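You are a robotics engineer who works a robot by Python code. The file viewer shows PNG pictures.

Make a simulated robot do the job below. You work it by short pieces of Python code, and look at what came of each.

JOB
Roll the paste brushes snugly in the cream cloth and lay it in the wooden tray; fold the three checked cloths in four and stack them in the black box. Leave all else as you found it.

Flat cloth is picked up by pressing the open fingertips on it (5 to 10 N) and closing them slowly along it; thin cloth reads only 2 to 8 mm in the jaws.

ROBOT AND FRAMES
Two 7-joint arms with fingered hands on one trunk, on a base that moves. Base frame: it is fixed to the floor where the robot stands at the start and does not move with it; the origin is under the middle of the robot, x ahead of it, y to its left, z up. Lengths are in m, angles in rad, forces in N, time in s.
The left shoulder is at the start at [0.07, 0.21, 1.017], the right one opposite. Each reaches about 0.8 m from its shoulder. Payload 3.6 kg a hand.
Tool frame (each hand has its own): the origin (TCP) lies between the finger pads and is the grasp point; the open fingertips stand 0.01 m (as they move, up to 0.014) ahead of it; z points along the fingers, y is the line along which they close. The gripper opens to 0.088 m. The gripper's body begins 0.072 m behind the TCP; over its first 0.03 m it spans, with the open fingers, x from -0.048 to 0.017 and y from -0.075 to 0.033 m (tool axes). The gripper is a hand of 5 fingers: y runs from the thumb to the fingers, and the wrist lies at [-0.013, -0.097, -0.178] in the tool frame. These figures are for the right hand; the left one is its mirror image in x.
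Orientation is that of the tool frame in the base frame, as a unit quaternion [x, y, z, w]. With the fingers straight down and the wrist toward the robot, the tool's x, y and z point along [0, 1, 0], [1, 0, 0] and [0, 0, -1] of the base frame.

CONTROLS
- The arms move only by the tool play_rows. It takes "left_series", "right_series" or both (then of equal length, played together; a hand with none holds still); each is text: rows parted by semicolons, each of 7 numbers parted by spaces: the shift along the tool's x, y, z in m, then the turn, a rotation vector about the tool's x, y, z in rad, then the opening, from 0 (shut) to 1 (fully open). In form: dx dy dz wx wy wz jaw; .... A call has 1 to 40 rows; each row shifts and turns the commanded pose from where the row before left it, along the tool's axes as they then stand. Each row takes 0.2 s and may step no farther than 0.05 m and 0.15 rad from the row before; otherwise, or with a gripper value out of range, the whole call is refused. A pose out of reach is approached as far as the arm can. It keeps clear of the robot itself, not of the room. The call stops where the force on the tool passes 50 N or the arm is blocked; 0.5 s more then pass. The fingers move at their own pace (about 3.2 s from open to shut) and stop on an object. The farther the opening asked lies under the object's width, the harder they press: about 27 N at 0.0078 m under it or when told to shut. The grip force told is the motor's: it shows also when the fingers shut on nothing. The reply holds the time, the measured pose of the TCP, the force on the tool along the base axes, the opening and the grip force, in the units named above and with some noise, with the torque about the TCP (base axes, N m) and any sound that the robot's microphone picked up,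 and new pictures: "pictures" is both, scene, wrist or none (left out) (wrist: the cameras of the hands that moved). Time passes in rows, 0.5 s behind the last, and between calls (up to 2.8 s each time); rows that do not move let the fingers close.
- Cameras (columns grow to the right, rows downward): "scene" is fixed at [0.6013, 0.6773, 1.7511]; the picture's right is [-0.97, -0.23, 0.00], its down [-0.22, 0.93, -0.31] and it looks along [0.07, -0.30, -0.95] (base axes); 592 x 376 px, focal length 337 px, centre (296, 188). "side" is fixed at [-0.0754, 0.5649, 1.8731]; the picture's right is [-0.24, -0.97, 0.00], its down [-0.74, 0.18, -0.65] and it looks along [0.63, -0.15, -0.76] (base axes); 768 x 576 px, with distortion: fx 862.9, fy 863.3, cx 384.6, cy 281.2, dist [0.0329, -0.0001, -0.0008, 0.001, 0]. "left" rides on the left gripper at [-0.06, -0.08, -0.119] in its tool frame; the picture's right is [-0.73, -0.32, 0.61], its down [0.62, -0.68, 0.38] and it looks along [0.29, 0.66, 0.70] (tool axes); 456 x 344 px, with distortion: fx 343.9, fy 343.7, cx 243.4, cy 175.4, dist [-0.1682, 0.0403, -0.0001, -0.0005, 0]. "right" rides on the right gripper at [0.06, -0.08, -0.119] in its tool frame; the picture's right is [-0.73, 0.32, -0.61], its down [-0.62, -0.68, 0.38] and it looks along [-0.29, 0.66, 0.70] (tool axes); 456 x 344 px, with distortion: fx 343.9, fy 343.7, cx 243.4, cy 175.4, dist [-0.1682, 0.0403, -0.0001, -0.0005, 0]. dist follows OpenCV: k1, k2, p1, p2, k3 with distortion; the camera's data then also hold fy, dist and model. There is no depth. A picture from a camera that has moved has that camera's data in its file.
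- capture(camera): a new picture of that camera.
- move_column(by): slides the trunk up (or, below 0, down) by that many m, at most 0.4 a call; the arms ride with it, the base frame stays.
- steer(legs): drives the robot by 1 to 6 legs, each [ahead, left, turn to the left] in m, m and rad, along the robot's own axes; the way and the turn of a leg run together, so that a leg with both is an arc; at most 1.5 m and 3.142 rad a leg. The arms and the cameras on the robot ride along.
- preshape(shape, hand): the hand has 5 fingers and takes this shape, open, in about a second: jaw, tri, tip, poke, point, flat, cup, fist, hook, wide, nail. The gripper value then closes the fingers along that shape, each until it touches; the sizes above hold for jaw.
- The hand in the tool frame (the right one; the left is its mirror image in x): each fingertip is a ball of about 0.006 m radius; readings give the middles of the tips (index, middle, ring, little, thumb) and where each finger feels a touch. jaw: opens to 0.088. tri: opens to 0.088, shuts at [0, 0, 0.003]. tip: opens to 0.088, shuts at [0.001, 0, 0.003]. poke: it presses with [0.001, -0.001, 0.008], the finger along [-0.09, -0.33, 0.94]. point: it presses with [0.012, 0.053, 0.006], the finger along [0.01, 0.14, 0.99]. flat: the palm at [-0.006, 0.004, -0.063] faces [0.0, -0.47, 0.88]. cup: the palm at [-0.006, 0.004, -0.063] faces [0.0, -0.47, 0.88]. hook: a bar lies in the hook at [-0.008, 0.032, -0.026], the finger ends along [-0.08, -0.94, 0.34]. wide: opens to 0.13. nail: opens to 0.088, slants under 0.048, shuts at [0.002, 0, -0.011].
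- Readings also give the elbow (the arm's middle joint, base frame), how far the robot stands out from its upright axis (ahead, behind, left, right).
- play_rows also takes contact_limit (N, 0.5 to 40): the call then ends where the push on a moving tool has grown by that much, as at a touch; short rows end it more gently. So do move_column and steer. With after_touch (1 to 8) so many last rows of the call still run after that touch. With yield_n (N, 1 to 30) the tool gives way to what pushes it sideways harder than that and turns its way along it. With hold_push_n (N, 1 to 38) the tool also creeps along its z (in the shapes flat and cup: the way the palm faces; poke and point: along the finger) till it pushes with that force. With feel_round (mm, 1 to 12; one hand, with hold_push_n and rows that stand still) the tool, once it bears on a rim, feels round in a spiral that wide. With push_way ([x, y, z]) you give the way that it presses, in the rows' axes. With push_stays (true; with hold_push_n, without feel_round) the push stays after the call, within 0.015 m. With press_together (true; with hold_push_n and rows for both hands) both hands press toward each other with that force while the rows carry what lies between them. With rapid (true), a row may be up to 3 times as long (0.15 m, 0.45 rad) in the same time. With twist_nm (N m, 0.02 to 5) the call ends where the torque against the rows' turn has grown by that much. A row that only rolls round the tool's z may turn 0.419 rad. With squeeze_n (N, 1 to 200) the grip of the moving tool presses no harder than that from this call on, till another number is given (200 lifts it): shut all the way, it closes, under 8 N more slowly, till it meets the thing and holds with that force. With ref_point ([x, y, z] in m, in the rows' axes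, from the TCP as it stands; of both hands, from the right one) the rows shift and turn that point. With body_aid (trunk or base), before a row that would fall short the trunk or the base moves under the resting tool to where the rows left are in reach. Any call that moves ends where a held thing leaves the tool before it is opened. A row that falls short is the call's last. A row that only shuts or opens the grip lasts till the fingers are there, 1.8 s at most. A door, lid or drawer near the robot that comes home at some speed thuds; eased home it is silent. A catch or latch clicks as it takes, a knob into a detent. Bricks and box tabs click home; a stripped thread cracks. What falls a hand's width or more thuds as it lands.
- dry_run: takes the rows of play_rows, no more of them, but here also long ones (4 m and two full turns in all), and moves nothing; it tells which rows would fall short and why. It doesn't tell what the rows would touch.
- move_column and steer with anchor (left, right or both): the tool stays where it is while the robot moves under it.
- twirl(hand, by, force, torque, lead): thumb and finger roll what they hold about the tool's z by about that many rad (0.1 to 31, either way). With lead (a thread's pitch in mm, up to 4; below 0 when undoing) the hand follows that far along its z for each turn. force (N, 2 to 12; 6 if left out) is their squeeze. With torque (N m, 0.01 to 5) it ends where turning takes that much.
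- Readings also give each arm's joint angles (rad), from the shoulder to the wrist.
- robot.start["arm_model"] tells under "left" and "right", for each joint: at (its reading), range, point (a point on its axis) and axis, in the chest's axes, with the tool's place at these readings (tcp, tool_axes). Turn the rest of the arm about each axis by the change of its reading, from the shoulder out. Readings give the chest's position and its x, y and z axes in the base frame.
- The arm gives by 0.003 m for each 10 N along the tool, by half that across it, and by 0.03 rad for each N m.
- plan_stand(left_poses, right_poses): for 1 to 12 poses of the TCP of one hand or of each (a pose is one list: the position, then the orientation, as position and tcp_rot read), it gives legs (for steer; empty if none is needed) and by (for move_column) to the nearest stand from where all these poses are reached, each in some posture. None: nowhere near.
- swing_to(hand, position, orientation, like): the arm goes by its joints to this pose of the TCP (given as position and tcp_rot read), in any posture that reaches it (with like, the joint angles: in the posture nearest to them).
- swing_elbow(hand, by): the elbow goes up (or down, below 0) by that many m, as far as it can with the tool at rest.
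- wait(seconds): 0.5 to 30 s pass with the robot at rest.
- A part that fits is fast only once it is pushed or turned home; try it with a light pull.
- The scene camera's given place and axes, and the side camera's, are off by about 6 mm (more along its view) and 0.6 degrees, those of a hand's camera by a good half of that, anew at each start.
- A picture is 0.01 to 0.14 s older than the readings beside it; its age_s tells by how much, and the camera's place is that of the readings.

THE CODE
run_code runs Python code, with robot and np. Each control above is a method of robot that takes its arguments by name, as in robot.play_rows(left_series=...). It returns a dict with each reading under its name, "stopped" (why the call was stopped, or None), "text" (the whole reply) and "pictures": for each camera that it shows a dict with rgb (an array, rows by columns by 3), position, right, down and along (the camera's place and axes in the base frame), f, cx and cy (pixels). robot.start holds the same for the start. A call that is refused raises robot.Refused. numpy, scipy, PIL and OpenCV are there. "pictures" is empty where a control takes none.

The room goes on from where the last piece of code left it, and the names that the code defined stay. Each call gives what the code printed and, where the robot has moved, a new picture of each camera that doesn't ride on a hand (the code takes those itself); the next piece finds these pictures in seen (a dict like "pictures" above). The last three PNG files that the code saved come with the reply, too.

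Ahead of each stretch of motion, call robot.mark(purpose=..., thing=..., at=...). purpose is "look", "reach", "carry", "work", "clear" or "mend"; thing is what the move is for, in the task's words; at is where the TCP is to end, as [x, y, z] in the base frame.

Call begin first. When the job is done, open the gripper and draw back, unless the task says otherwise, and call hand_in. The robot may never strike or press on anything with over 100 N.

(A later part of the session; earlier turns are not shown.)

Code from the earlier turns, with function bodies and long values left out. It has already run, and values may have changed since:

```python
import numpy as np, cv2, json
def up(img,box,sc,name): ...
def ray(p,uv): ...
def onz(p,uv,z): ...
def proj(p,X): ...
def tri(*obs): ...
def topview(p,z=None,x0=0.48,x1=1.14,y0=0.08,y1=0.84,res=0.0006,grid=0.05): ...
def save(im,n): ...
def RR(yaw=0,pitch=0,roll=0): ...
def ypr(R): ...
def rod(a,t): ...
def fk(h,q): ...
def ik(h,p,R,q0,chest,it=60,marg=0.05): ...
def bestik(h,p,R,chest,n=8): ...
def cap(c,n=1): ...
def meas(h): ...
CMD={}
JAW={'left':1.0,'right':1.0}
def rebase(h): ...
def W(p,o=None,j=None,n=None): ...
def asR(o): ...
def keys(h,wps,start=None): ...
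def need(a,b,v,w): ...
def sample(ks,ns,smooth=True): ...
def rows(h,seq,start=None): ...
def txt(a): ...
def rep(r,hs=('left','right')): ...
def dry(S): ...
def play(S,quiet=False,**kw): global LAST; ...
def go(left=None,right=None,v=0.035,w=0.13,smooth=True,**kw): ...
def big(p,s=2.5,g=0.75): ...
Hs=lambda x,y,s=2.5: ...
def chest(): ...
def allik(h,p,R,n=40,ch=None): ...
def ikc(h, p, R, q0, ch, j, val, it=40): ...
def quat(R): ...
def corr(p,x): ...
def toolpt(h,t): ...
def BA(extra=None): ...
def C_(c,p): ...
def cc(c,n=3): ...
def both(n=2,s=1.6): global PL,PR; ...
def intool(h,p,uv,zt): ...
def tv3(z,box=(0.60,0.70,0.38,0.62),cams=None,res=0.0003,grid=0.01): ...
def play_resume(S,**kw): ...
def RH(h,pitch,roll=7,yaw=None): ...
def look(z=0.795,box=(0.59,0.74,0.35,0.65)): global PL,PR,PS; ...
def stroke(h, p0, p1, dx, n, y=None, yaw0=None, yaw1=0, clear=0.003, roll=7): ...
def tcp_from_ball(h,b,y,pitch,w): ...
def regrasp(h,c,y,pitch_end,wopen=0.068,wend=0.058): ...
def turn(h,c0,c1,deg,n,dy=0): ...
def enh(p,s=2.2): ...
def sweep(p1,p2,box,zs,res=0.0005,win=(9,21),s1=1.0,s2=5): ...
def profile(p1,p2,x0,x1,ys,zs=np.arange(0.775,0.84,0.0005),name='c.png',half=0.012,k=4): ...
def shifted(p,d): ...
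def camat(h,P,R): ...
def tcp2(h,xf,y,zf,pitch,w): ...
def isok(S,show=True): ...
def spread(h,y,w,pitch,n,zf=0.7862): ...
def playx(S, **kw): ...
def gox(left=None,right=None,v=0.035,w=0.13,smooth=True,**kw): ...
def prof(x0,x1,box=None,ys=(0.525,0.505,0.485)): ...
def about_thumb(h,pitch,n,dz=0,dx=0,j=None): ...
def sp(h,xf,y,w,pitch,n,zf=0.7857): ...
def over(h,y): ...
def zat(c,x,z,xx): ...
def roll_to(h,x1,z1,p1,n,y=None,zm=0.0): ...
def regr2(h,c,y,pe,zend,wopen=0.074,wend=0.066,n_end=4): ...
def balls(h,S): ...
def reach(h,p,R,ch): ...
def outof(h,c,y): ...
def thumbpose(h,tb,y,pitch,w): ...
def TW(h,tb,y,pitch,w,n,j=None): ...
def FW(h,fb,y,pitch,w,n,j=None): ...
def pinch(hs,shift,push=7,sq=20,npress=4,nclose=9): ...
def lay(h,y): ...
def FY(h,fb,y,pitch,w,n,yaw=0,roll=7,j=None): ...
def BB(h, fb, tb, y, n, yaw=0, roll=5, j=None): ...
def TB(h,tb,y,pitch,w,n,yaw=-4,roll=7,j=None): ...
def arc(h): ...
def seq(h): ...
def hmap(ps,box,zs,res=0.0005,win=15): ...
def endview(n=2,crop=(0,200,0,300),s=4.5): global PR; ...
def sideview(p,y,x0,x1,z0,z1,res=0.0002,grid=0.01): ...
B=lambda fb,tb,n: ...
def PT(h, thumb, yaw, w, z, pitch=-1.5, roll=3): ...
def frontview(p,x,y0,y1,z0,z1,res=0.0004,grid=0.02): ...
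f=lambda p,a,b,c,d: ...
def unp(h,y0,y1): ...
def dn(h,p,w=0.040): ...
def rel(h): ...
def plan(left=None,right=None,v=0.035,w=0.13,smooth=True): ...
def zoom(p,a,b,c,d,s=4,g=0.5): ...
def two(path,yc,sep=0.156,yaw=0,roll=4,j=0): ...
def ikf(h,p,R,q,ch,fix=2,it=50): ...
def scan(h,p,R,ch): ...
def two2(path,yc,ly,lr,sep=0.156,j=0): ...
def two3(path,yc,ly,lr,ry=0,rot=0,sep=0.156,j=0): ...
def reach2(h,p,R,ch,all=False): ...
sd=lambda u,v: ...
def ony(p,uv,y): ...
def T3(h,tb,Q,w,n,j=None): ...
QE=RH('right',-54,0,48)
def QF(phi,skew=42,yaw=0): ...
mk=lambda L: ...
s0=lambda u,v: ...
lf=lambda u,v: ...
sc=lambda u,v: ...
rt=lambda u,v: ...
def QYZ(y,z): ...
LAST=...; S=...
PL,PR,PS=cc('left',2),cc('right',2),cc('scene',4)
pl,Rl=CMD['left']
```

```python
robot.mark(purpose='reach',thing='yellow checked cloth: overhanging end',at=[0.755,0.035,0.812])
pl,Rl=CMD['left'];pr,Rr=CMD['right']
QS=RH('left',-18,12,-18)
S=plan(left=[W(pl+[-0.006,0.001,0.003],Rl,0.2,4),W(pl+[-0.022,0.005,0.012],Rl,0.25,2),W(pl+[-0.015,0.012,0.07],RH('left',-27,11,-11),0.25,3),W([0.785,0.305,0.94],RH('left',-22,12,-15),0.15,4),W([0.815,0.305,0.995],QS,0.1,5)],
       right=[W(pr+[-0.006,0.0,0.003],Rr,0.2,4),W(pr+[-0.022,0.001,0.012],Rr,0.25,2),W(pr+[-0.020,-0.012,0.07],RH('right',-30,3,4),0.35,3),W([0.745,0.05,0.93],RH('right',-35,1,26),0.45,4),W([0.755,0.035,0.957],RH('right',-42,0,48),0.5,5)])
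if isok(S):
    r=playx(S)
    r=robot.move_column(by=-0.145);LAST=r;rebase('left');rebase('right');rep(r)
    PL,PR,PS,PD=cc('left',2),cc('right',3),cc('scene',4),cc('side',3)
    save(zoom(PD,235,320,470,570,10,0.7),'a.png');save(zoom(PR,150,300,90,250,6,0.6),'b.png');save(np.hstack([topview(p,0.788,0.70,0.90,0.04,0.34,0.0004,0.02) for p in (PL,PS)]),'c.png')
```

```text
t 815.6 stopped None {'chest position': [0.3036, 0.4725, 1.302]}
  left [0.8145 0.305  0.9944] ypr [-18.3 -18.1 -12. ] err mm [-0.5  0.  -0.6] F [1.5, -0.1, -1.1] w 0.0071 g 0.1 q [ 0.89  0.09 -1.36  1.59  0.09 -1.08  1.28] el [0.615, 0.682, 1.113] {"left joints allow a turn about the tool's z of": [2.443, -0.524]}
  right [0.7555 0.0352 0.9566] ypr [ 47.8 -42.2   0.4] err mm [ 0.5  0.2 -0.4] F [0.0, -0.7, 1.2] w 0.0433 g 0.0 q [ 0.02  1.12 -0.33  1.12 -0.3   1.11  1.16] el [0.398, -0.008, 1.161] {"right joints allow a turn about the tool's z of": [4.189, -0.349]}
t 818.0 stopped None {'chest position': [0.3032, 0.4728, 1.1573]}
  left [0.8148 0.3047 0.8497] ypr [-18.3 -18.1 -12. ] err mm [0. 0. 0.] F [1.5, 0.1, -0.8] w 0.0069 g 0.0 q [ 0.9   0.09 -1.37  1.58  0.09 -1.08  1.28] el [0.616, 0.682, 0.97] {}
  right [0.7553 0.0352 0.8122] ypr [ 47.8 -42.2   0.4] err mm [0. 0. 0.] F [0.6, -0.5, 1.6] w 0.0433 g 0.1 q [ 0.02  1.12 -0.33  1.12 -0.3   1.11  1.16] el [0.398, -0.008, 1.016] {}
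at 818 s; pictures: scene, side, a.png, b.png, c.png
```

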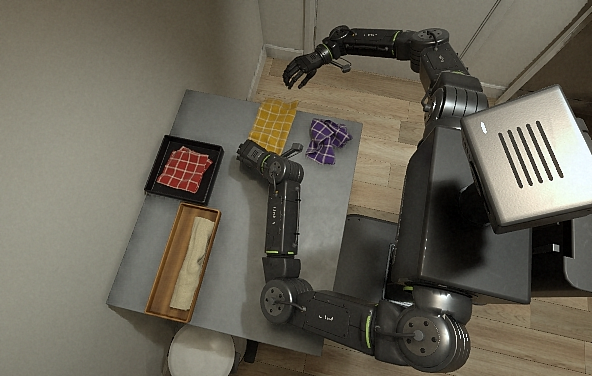

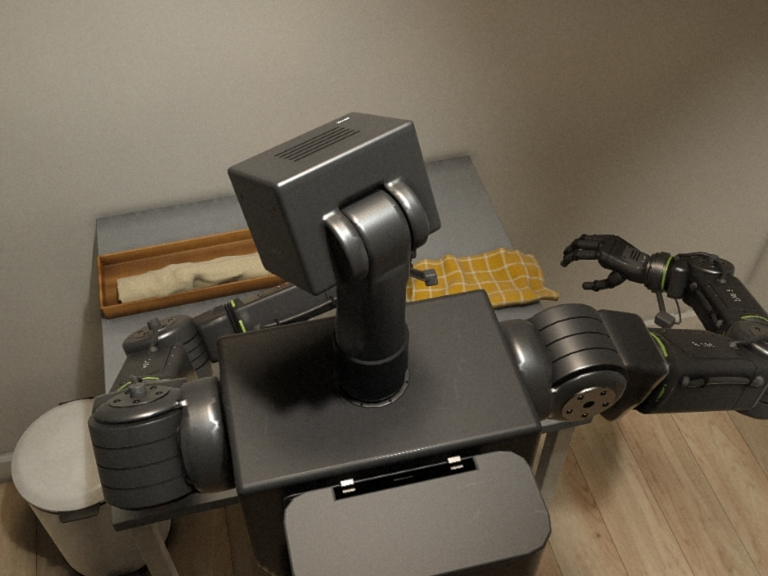

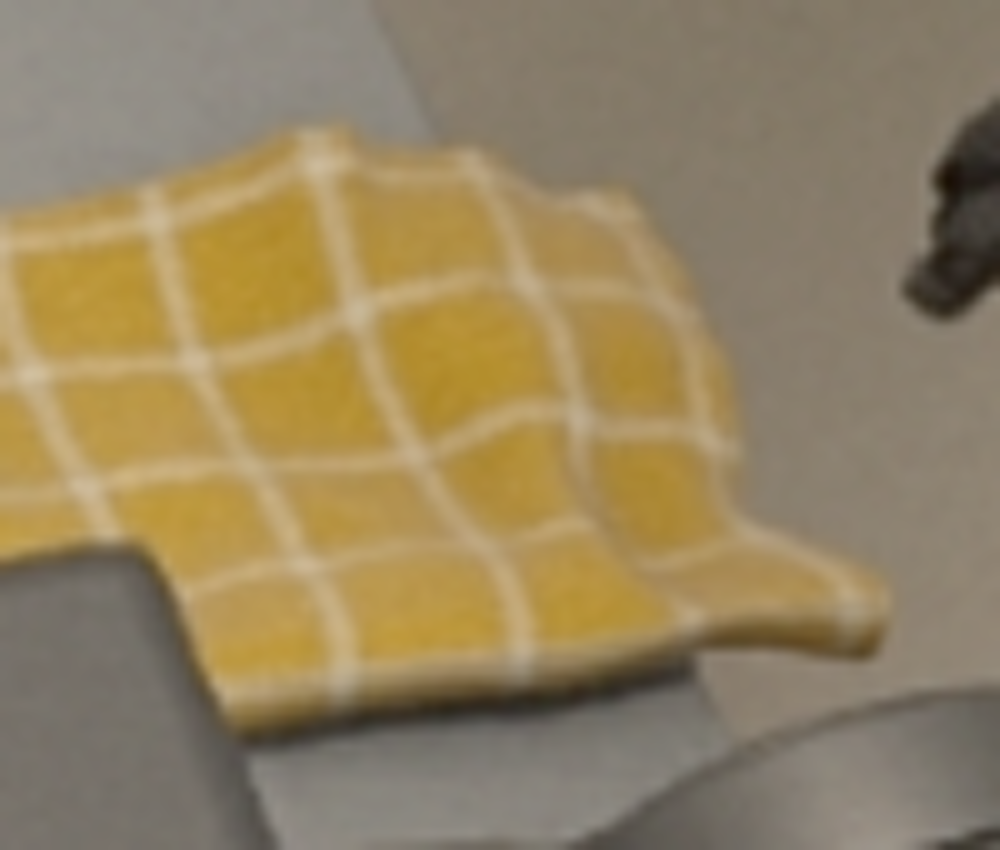

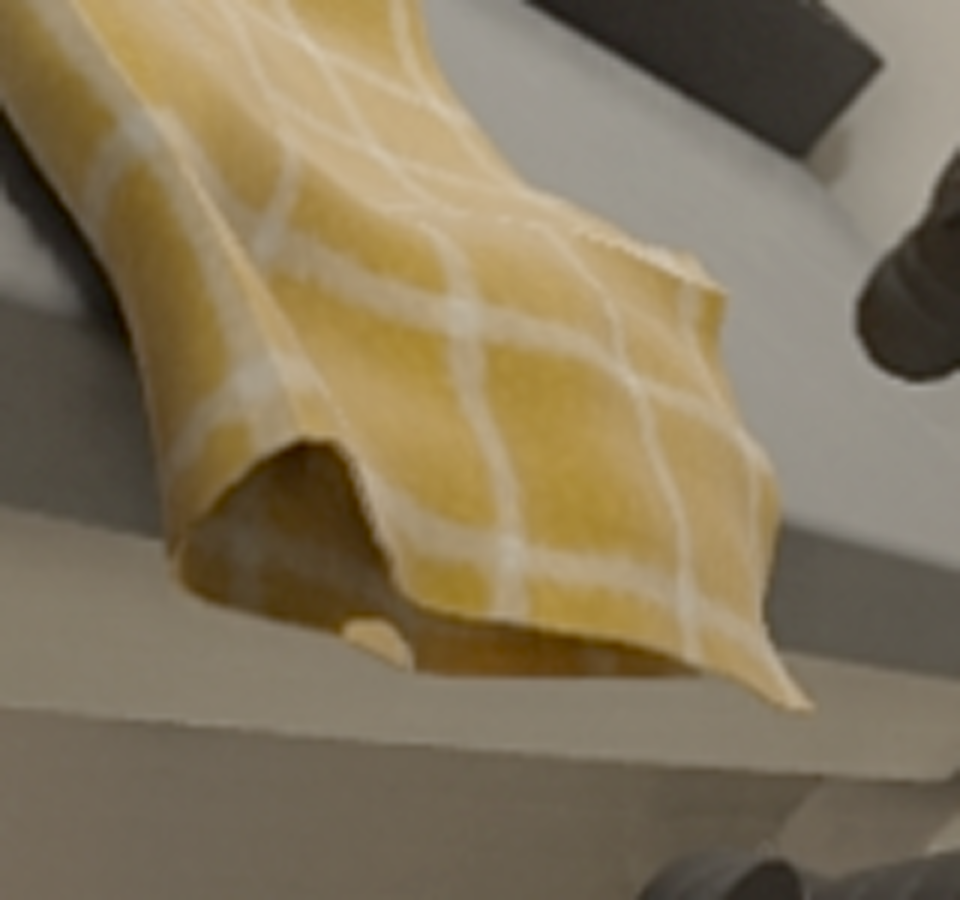

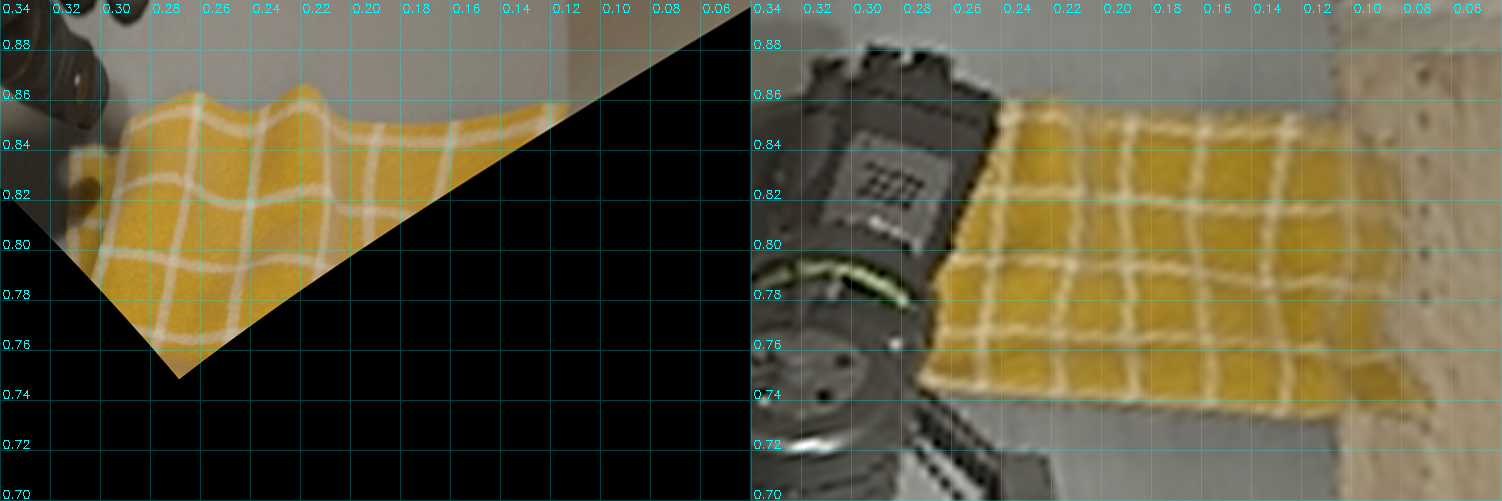

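```python
sd=lambda u,v:(PD,(470+u/10-0.45,235+v/10-0.45));rt=lambda u,v:(PR,(90+u/6-0.42,150+v/6-0.42))
for n,o in dict(tip=[sd(885,600),rt(325,440)],m9=[sd(705,435),rt(512,557)],medge=[sd(735,447),rt(512,617)],m8=[sd(580,420),rt(462,318)],l2=[sd(680,305),rt(685,598)],corner=[sd(632,205),rt(810,708)]).items():
    X,e=tri(*o);print(n,X.round(4),round(e,4))
for n,uv in dict(b1=(185,585),b2=(410,672),b3=(600,675)).items():
    print(n,[ony(*rt(*uv),y).round(3) for y in (0.075,0.085,0.095)])
```

```text
tip [0.7354 0.0711 0.7919] 0.0011
m9 [0.7856 0.0818 0.778 ] 0.0001
medge [0.7845 0.0763 0.7747] 0.0001
m8 [0.7846 0.1059 0.7898] 0.0001
l2 [0.8116 0.0772 0.7808] 0.0005
corner [0.8442 0.072  0.7717] 0.0007
b1 [array([0.74 , 0.075, 0.773]), array([0.752, 0.085, 0.765]), array([0.765, 0.095, 0.757])]
b2 [array([0.775, 0.075, 0.767]), array([0.791, 0.085, 0.758]), array([0.807, 0.095, 0.75 ])]
b3 [array([0.804, 0.075, 0.77 ]), array([0.823, 0.085, 0.762]), array([0.842, 0.095, 0.754])]
at 818 s; pictures: none, as the robot has not moved
```

```python
robot.mark(purpose='reach',thing='yellow checked cloth: overhanging end',at=[0.788,0.094,0.79])
S=plan(right=[T3('right',[0.755,0.050,0.748],QE,0.064,4),T3('right',[0.779,0.0885,0.748],QE,0.064,4)])
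S2=plan(right=[T3('right',[0.755,0.050,0.748],QE,0.064,4),T3('right',[0.779,0.0885,0.748],QE,0.064,4),T3('right',[0.785,0.0905,0.783],QE,0.008,5,j=0)])
if isok(S2):
    r=play(S,contact_limit=5)
    PR=cc('right',2);save(big(PR,2,0.6),'a.png')
    if not r['stopped']:
        S=plan(right=[T3('right',[0.784,0.0900,0.773],QE,0.034,5),T3('right',[0.785,0.0910,0.783],QE,0.008,5,j=0),T3('right',[0.785,0.0910,0.783],QE,0.008,2,j=0)],smooth=False)
        r=playx(S,squeeze_n=14);print(r['right_fingertips'])
        PR=cc('right',2);PD=cc('side',2);save(big(PR,2,0.6),'b.png');save(zoom(PD,215,325,440,600,6,0.7),'c.png')
```

```text
t 822.2 stopped None {'chest position': [0.3035, 0.4731, 1.1573]}
  right [0.7923 0.1034 0.7805] ypr [ 48.  -53.7   0.1] err mm [-0.2 -0.1 -0.4] F [0.2, -0.9, 1.6] w 0.0622 g 0.1 q [ 0.17  0.86 -0.37  0.97 -0.32  1.17  1.04] el [0.43, 0.038, 0.957] {"right joints allow a turn about the tool's z of": [4.363, -0.349]}
t 825.3 stopped None {'chest position': [0.3034, 0.4731, 1.1573]}
  right [0.7875 0.0942 0.7926] ypr [ 48.1 -53.7  -0.1] err mm [-0.   0.4 -0.7] F [0.7, -0.3, 1.8] w 0.0 g 14.3 q [ 0.14  0.9  -0.35  1.01 -0.3   1.17  1.06] el [0.423, 0.03, 0.964] {'right_mean force': [0.66, -0.44, 1.47], "right joints allow a turn about the tool's z of": [4.363, -0.349]}
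[[0.0059, 0.003, 0.0039], [-0.0101, 0.0041, 0.0048], [-0.0233, -0.0008, 0.0], [-0.0345, 0.0003, -0.0101], [-0.0003, -0.0077, 0.0038]]
at 825 s; pictures: scene, side, a.png, b.png, c.png
```

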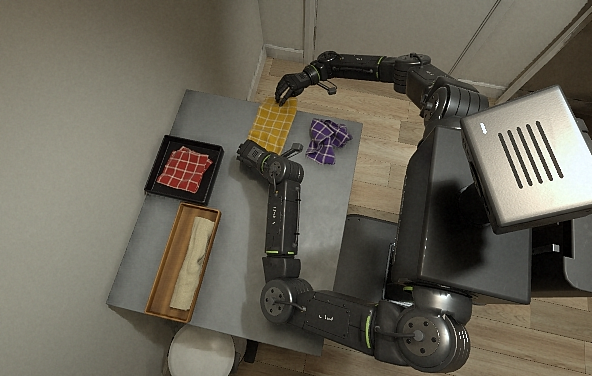

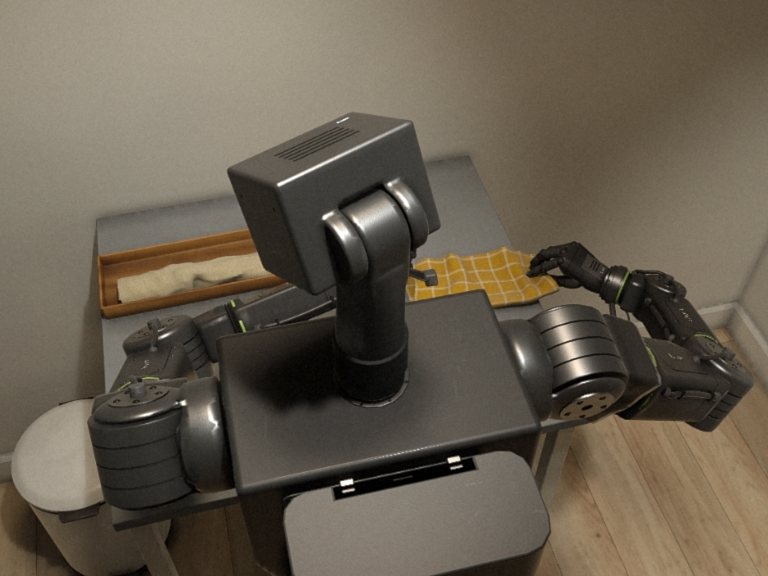

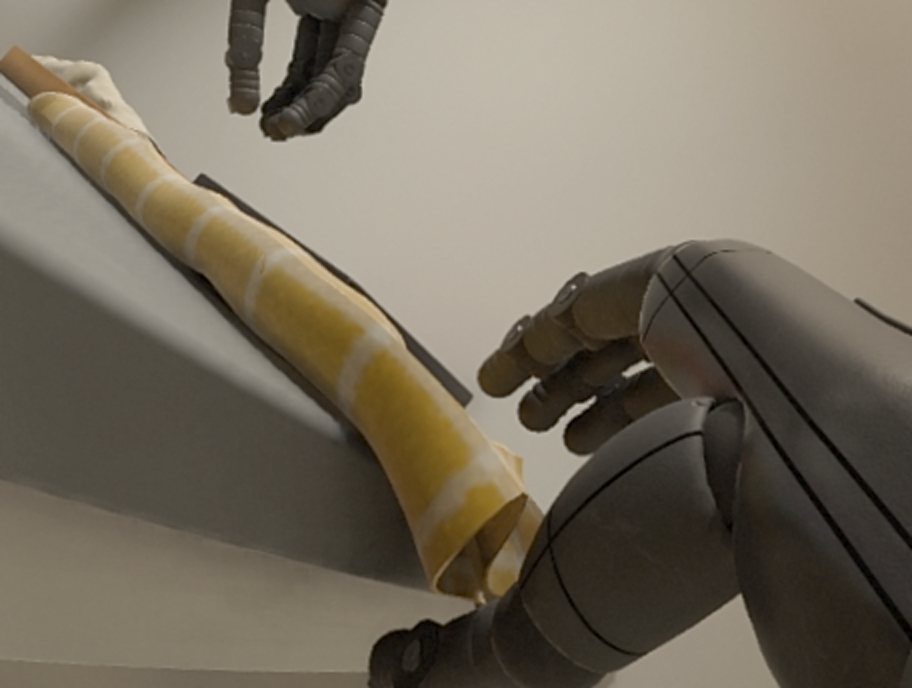

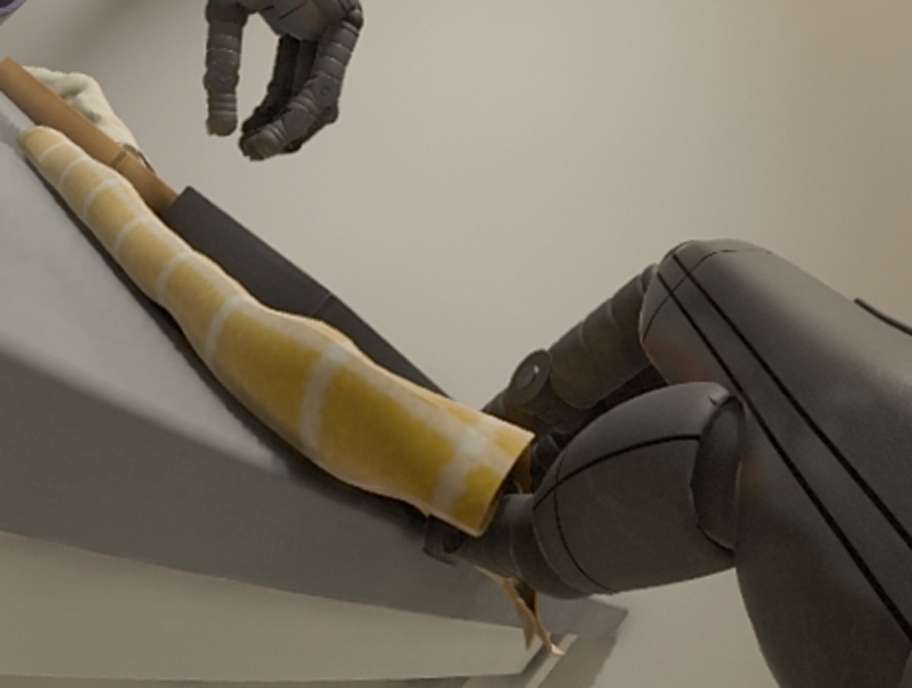

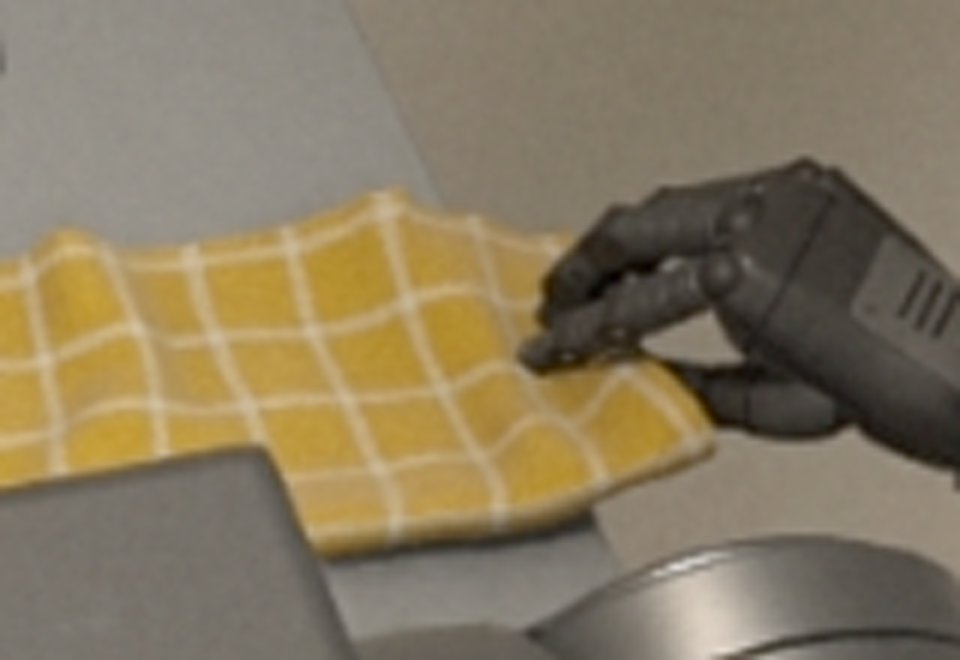

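```python
robot.mark(purpose='work',thing='yellow checked cloth: smooth the top layer',at=[0.832,0.29,0.795])
A=[W([0.826,0.275,0.82],QS,0.1,3),W([0.830,0.272,0.799],QS,0.1,3)]
if isok(plan(left=A+[W([0.832,0.272,0.791],QS,0.1,1),W([0.832,0.29,0.791],QS,0.1,3)])):
    r=playx(plan(left=A))
    p,Q=CMD['left']
    r=playx({'left':[(p,Q,0.1)]*5+[(p+[-0.002*t,0.017*t,0],Q,0.1) for t in np.linspace(0,1,5)[1:]]},hold_push_n=3.5)
    print(r['right_ft_force'],r['right_width'])
    PL=cc('left',2);save(big(PL,2,0.7),'a.png')
    p,Q=CMD['left']
    robot.mark(purpose='clear',thing='yellow checked cloth: lift the left hand off',at=[0.81,0.37,0.87])
    r=playx(plan(left=[W(p+[0,0,0.025],Q,0.1,2),W([0.815,0.335,0.86],QS,0.2,3)]))
    PL,PS=cc('left',2),cc('scene',3)
    save(topview(PL,0.788,0.70,0.90,0.10,0.34,0.0003,0.02),'b.png')
```

```text
t 827.2 stopped None {'chest position': [0.3034, 0.4728, 1.1567]}
  left [0.8296 0.2721 0.7986] ypr [-17.7 -18.  -12.1] err mm [-0.4  0.1 -0.4] F [1.2, -0.1, -0.7] w 0.0069 g 0.1 q [ 0.92 -0.04 -1.5   1.29  0.04 -0.92  1.42] el [0.617, 0.641, 0.975] {"left joints allow a turn about the tool's z of": [1.745, -0.698]}
t 829.7 stopped None {'chest position': [0.3024, 0.4729, 1.1568]}
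  left [0.8293 0.2848 0.7919] ypr [-17.8 -18.1 -12.2] err mm [0. 0. 0.] F [2.3, -2.8, 6.8] w 0.0076 g 0.1 q [ 0.91 -0.   -1.49  1.32  0.03 -0.9   1.42] el [0.615, 0.653, 0.97] {"left joints allow a turn about the tool's z of": [1.92, -0.698]}
[0.8, -0.1, 1.8] 0.0
t 831.4 stopped None {'chest position': [0.3035, 0.473, 1.1573]}
  left [0.8159 0.336  0.8571] ypr [-17.9 -17.8 -11.7] err mm [ 0.9  1.  -2.9] F [1.6, -0.4, -1.2] w 0.0193 g 0.1 q [ 0.98  0.19 -1.44  1.69  0.15 -1.09  1.36] el [0.629, 0.714, 0.99] {"left joints allow a turn about the tool's z of": [2.793, -0.349]}
at 831 s; pictures: scene, side, a.png, b.png
```

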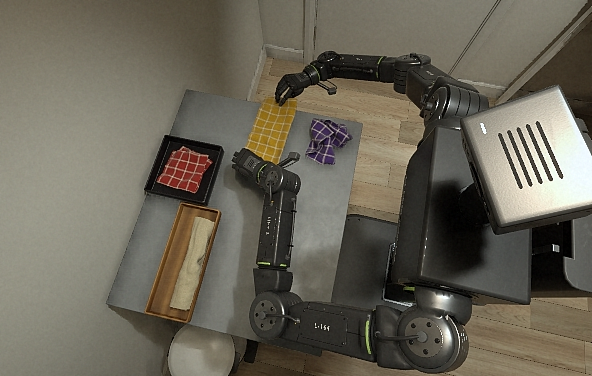

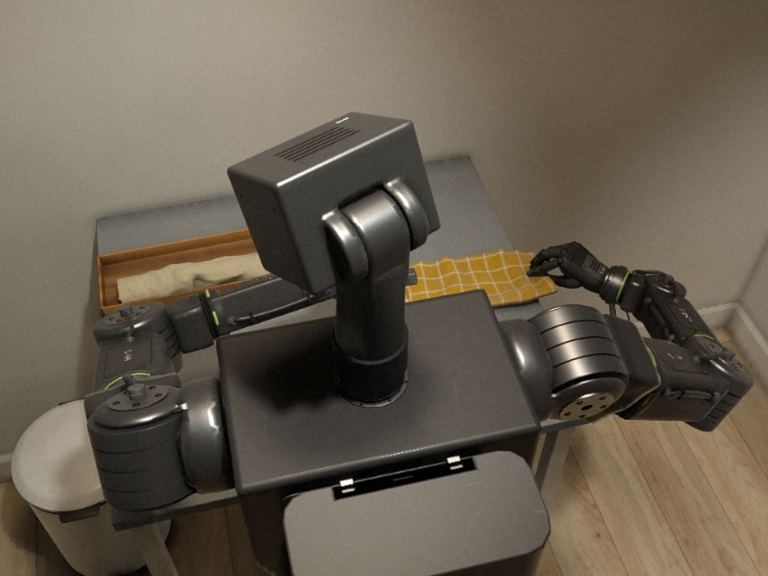

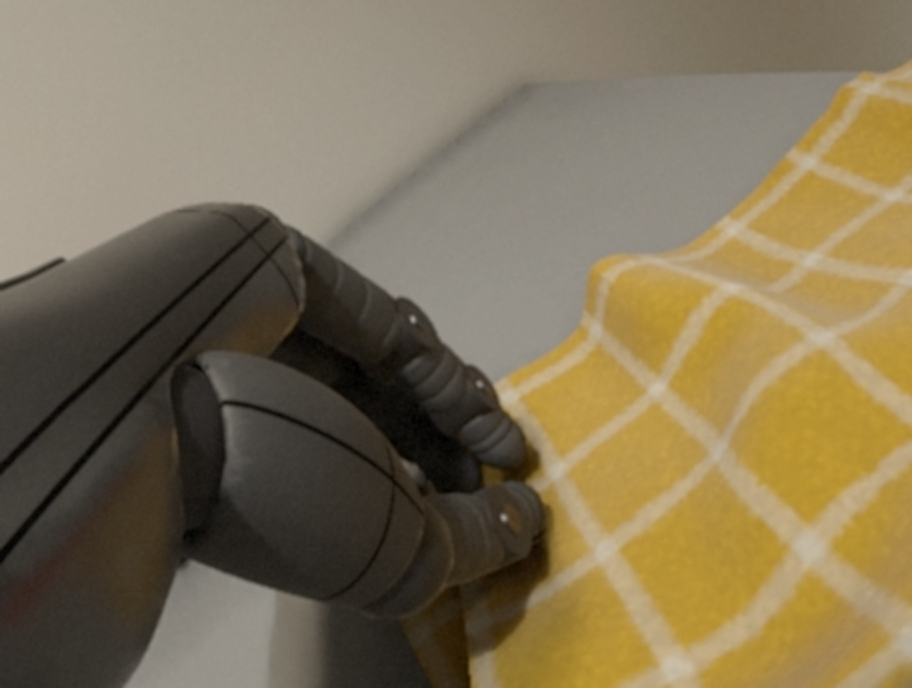

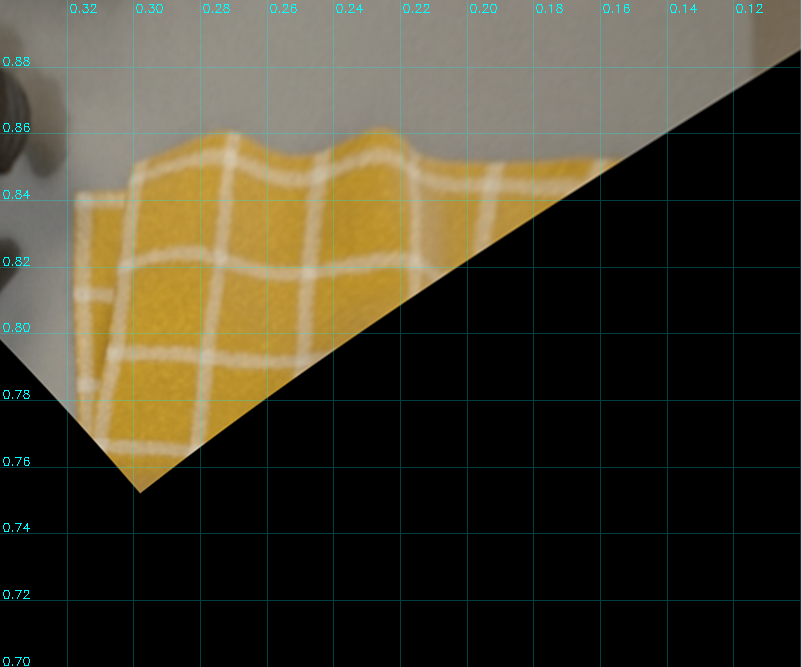

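```python
robot.mark(purpose='carry',thing='yellow checked cloth: to the black box',at=[1.0,0.335,1.06])
S=plan(right=[W([0.788,0.096,0.815],QE,0,2),W([0.791,0.125,0.88],QF(36,42,-8),0,4),W([0.80,0.19,0.97],QF(18,42,-3),0,4),W([0.835,0.25,1.045],QF(3),0,4),W([0.885,0.285,1.07],QF(0),0,3),W([0.95,0.32,1.072],QF(0),0,3),W([0.998,0.333,1.06],QF(0),0,4)],
       left=[W([0.817,0.37,0.875],QS,0.3,2),W([0.825,0.47,0.91],RH('left',-22,11,-17),0.4,4),W([0.835,0.55,0.93],RH('left',-27,10,-17),0.45,4),W([0.84,0.57,0.935],RH('left',-29,10,-19),0.5,4),W([0.84,0.572,0.935],RH('left',-29,10,-20),0.5,3),W([0.84,0.572,0.935],RH('left',-29,10,-20),0.5,3),W([0.84,0.572,0.935],RH('left',-29,10,-20),0.5,4)])
if isok(S):
    r=play(S)
    PL,PR,PS=cc('left',3),cc('right',2),cc('scene',3)
    save(zoom(PL,0,260,240,456,4,0.6),'a.png');save(zoom(PS,90,220,120,240,7,0.7),'b.png');save(big(PR,2,0.6),'c.png')
```

```text
t 837.6 stopped None {'chest position': [0.3044, 0.4753, 1.1572]}
  left [0.841  0.5733 0.9322] ypr [-20.1 -28.6  -9.7] err mm [ 1.   1.3 -2.8] F [2.5, -0.2, -1.5] w 0.043 g 0.0 q [ 0.99  0.96 -1.3   2.12  0.24 -0.72  1.25] el [0.543, 0.92, 1.056] {"left joints allow a turn about the tool's z of": [5.585, -0.698]}
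  right [0.9979 0.3354 1.0584] ypr [ 90.1   0.1 -41.9] err mm [-0.1  2.4 -1.6] F [0.0, -2.0, 1.9] w 0.0 g 14.1 q [ 1.27  0.53 -0.85  1.26 -1.74  1.1   1.83] el [0.637, 0.126, 1.094] {"right joints allow a turn about the tool's z of": [1.047, -1.396]}
at 838 s; pictures: scene, side, a.png, b.png, c.png
```

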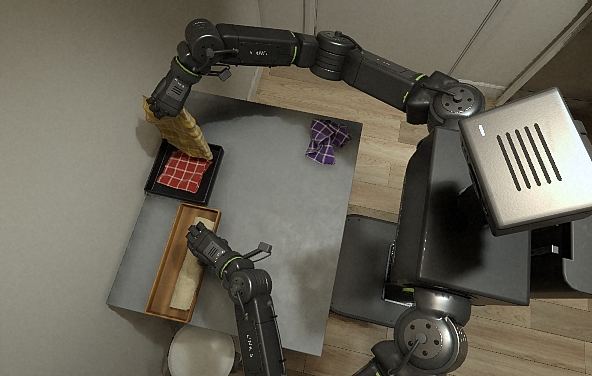

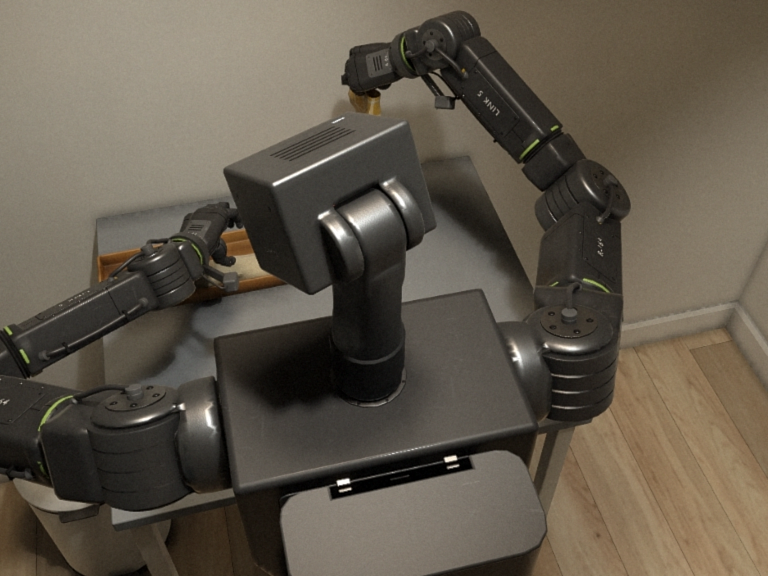

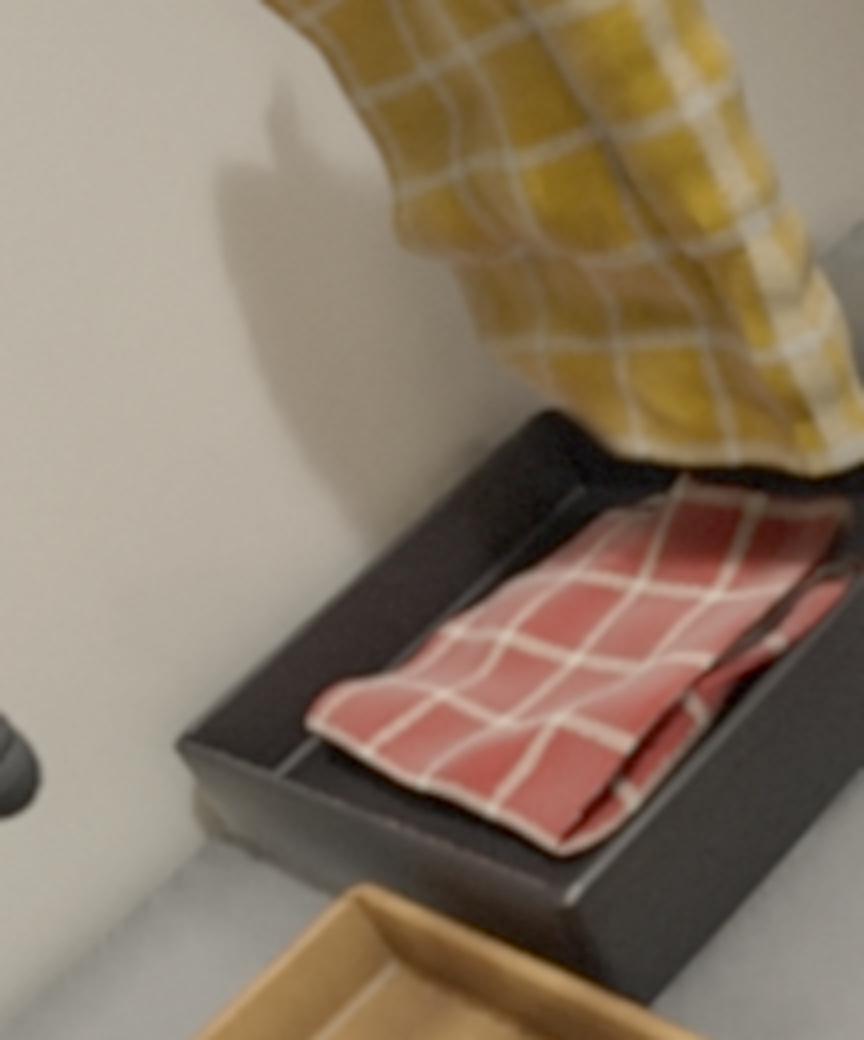

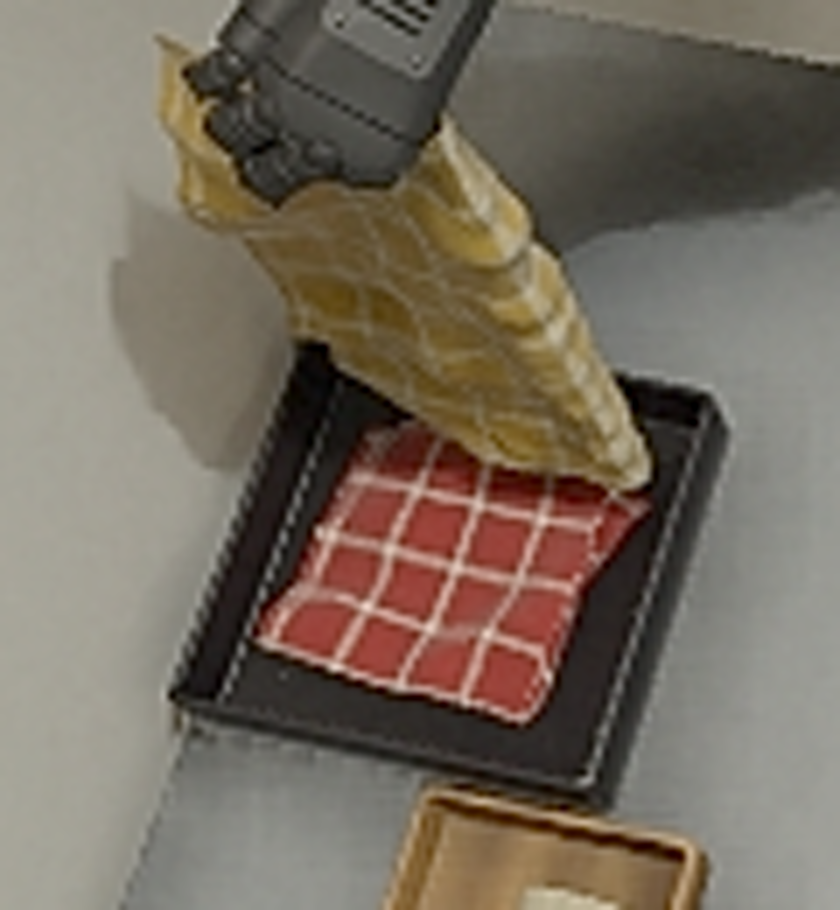

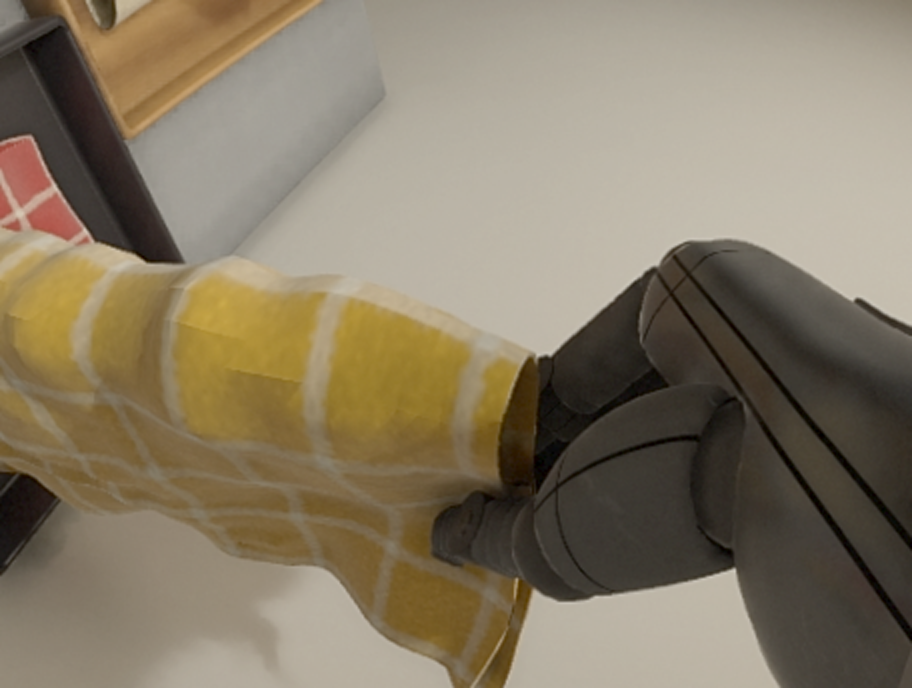

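```python
PL,PS=cc('left',3),cc('scene',3)
save(zoom(PL,40,160,330,456,8,0.6),'a.png');save(zoom(PS,120,175,150,220,14,0.7),'b.png')
print(tri((PS,(210.7,159.6)),(PL,(445,118))),tri((PS,(190,156.4)),(PL,(397.5,113))),tri((PS,(199,158)),(PL,(423,114.5))))
```

```text
(array([0.9347, 0.3524, 0.8351]), np.float64(0.0013067640541359218)) (array([0.9924, 0.3572, 0.8425]), np.float64(0.0010747234098446373)) (array([0.9662, 0.3526, 0.8366]), np.float64(0.003042678115908255))
at 838 s; pictures: a.png, b.png
```

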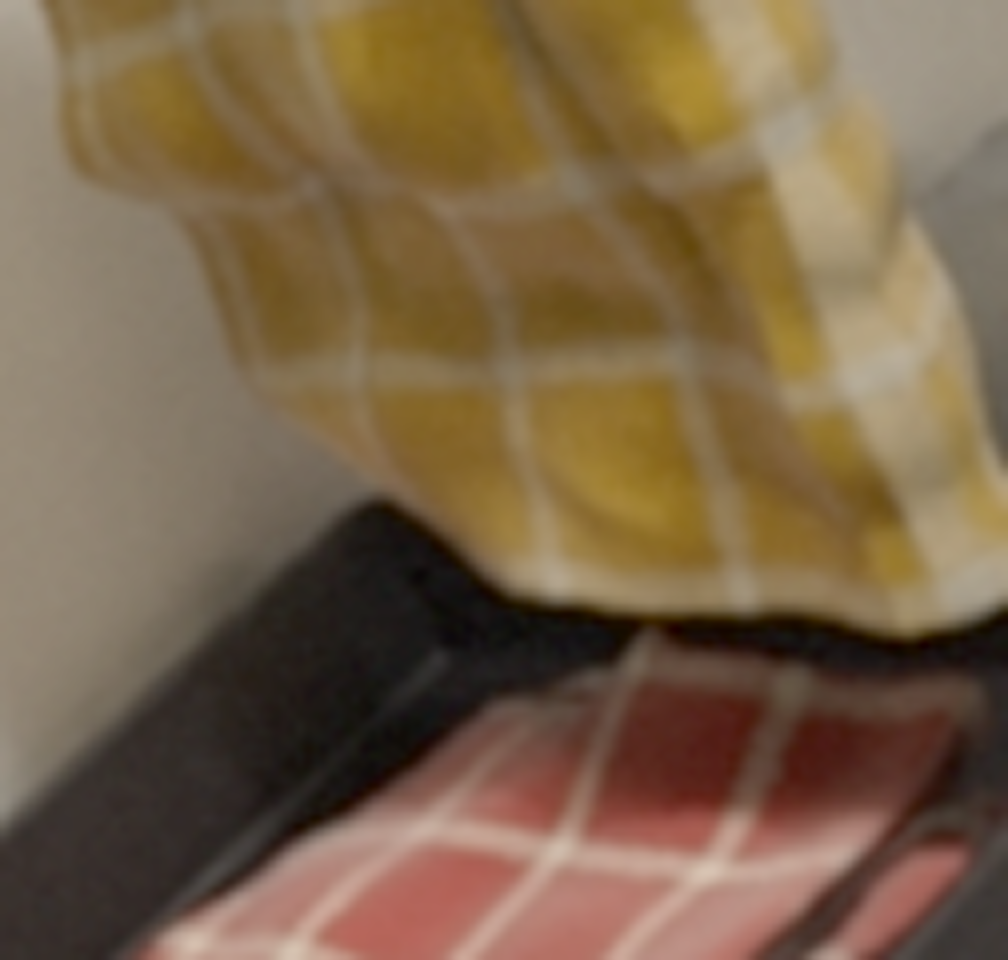

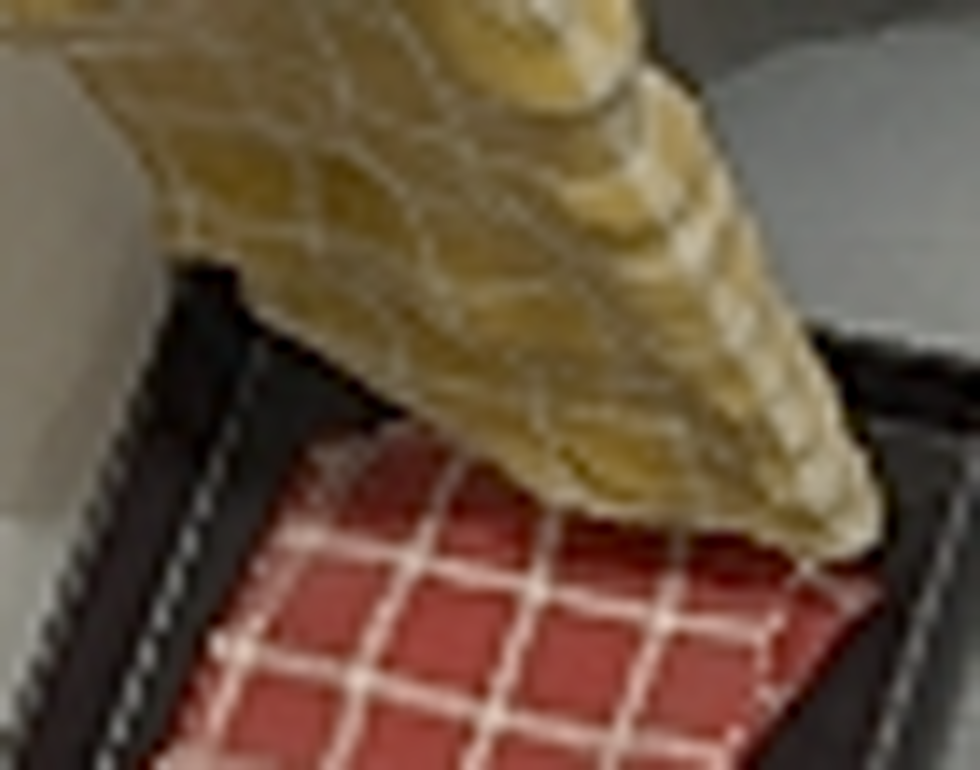

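```python
robot.mark(purpose='work',thing='yellow checked cloth: second fold, laid on the red one',at=[1.014,0.457,0.918])
ph1=[(1.018,0.312,1.045,0,4),(1.018,0.336,1.021,-3,3),(1.017,0.378,0.995,-5,3),(1.016,0.420,0.958,-4,3),(1.014,0.455,0.918,0,3)]
ph2=[(1.013,0.44,0.908,8,2),(1.012,0.397,0.893,20,3),(1.012,0.364,0.863,28,3),(1.012,0.356,0.845,30,2)]
print(isok(plan(right=mk(ph1+ph2))))
S=plan(right=mk(ph1))
if isok(S):
    r=play(S)
    PL,PR,PS=cc('left',3),cc('right',2),cc('scene',3)
    save(zoom(PL,40,260,220,456,4.5,0.6),'a.png');save(big(PR,2,0.6),'b.png');save(np.hstack([topview(p,0.81,0.88,1.14,0.26,0.52,0.0005,0.02) for p in (PL,PR,PS)]),'c.png')
```

```text
True
t 842.1 stopped None {'chest position': [0.3045, 0.4759, 1.1572]}
  right [1.0125 0.4574 0.9157] ypr [ 90.1   0.5 -41.8] err mm [-1.5  2.4 -2.3] F [0.3, -3.1, 1.5] w 0.0 g 14.1 q [ 1.12  0.24 -0.99  1.04 -1.93  0.8   1.84] el [0.649, 0.212, 1.038] {"right joints allow a turn about the tool's z of": [0.698, -0.698]}
at 842 s; pictures: scene, side, a.png, b.png, c.png
```

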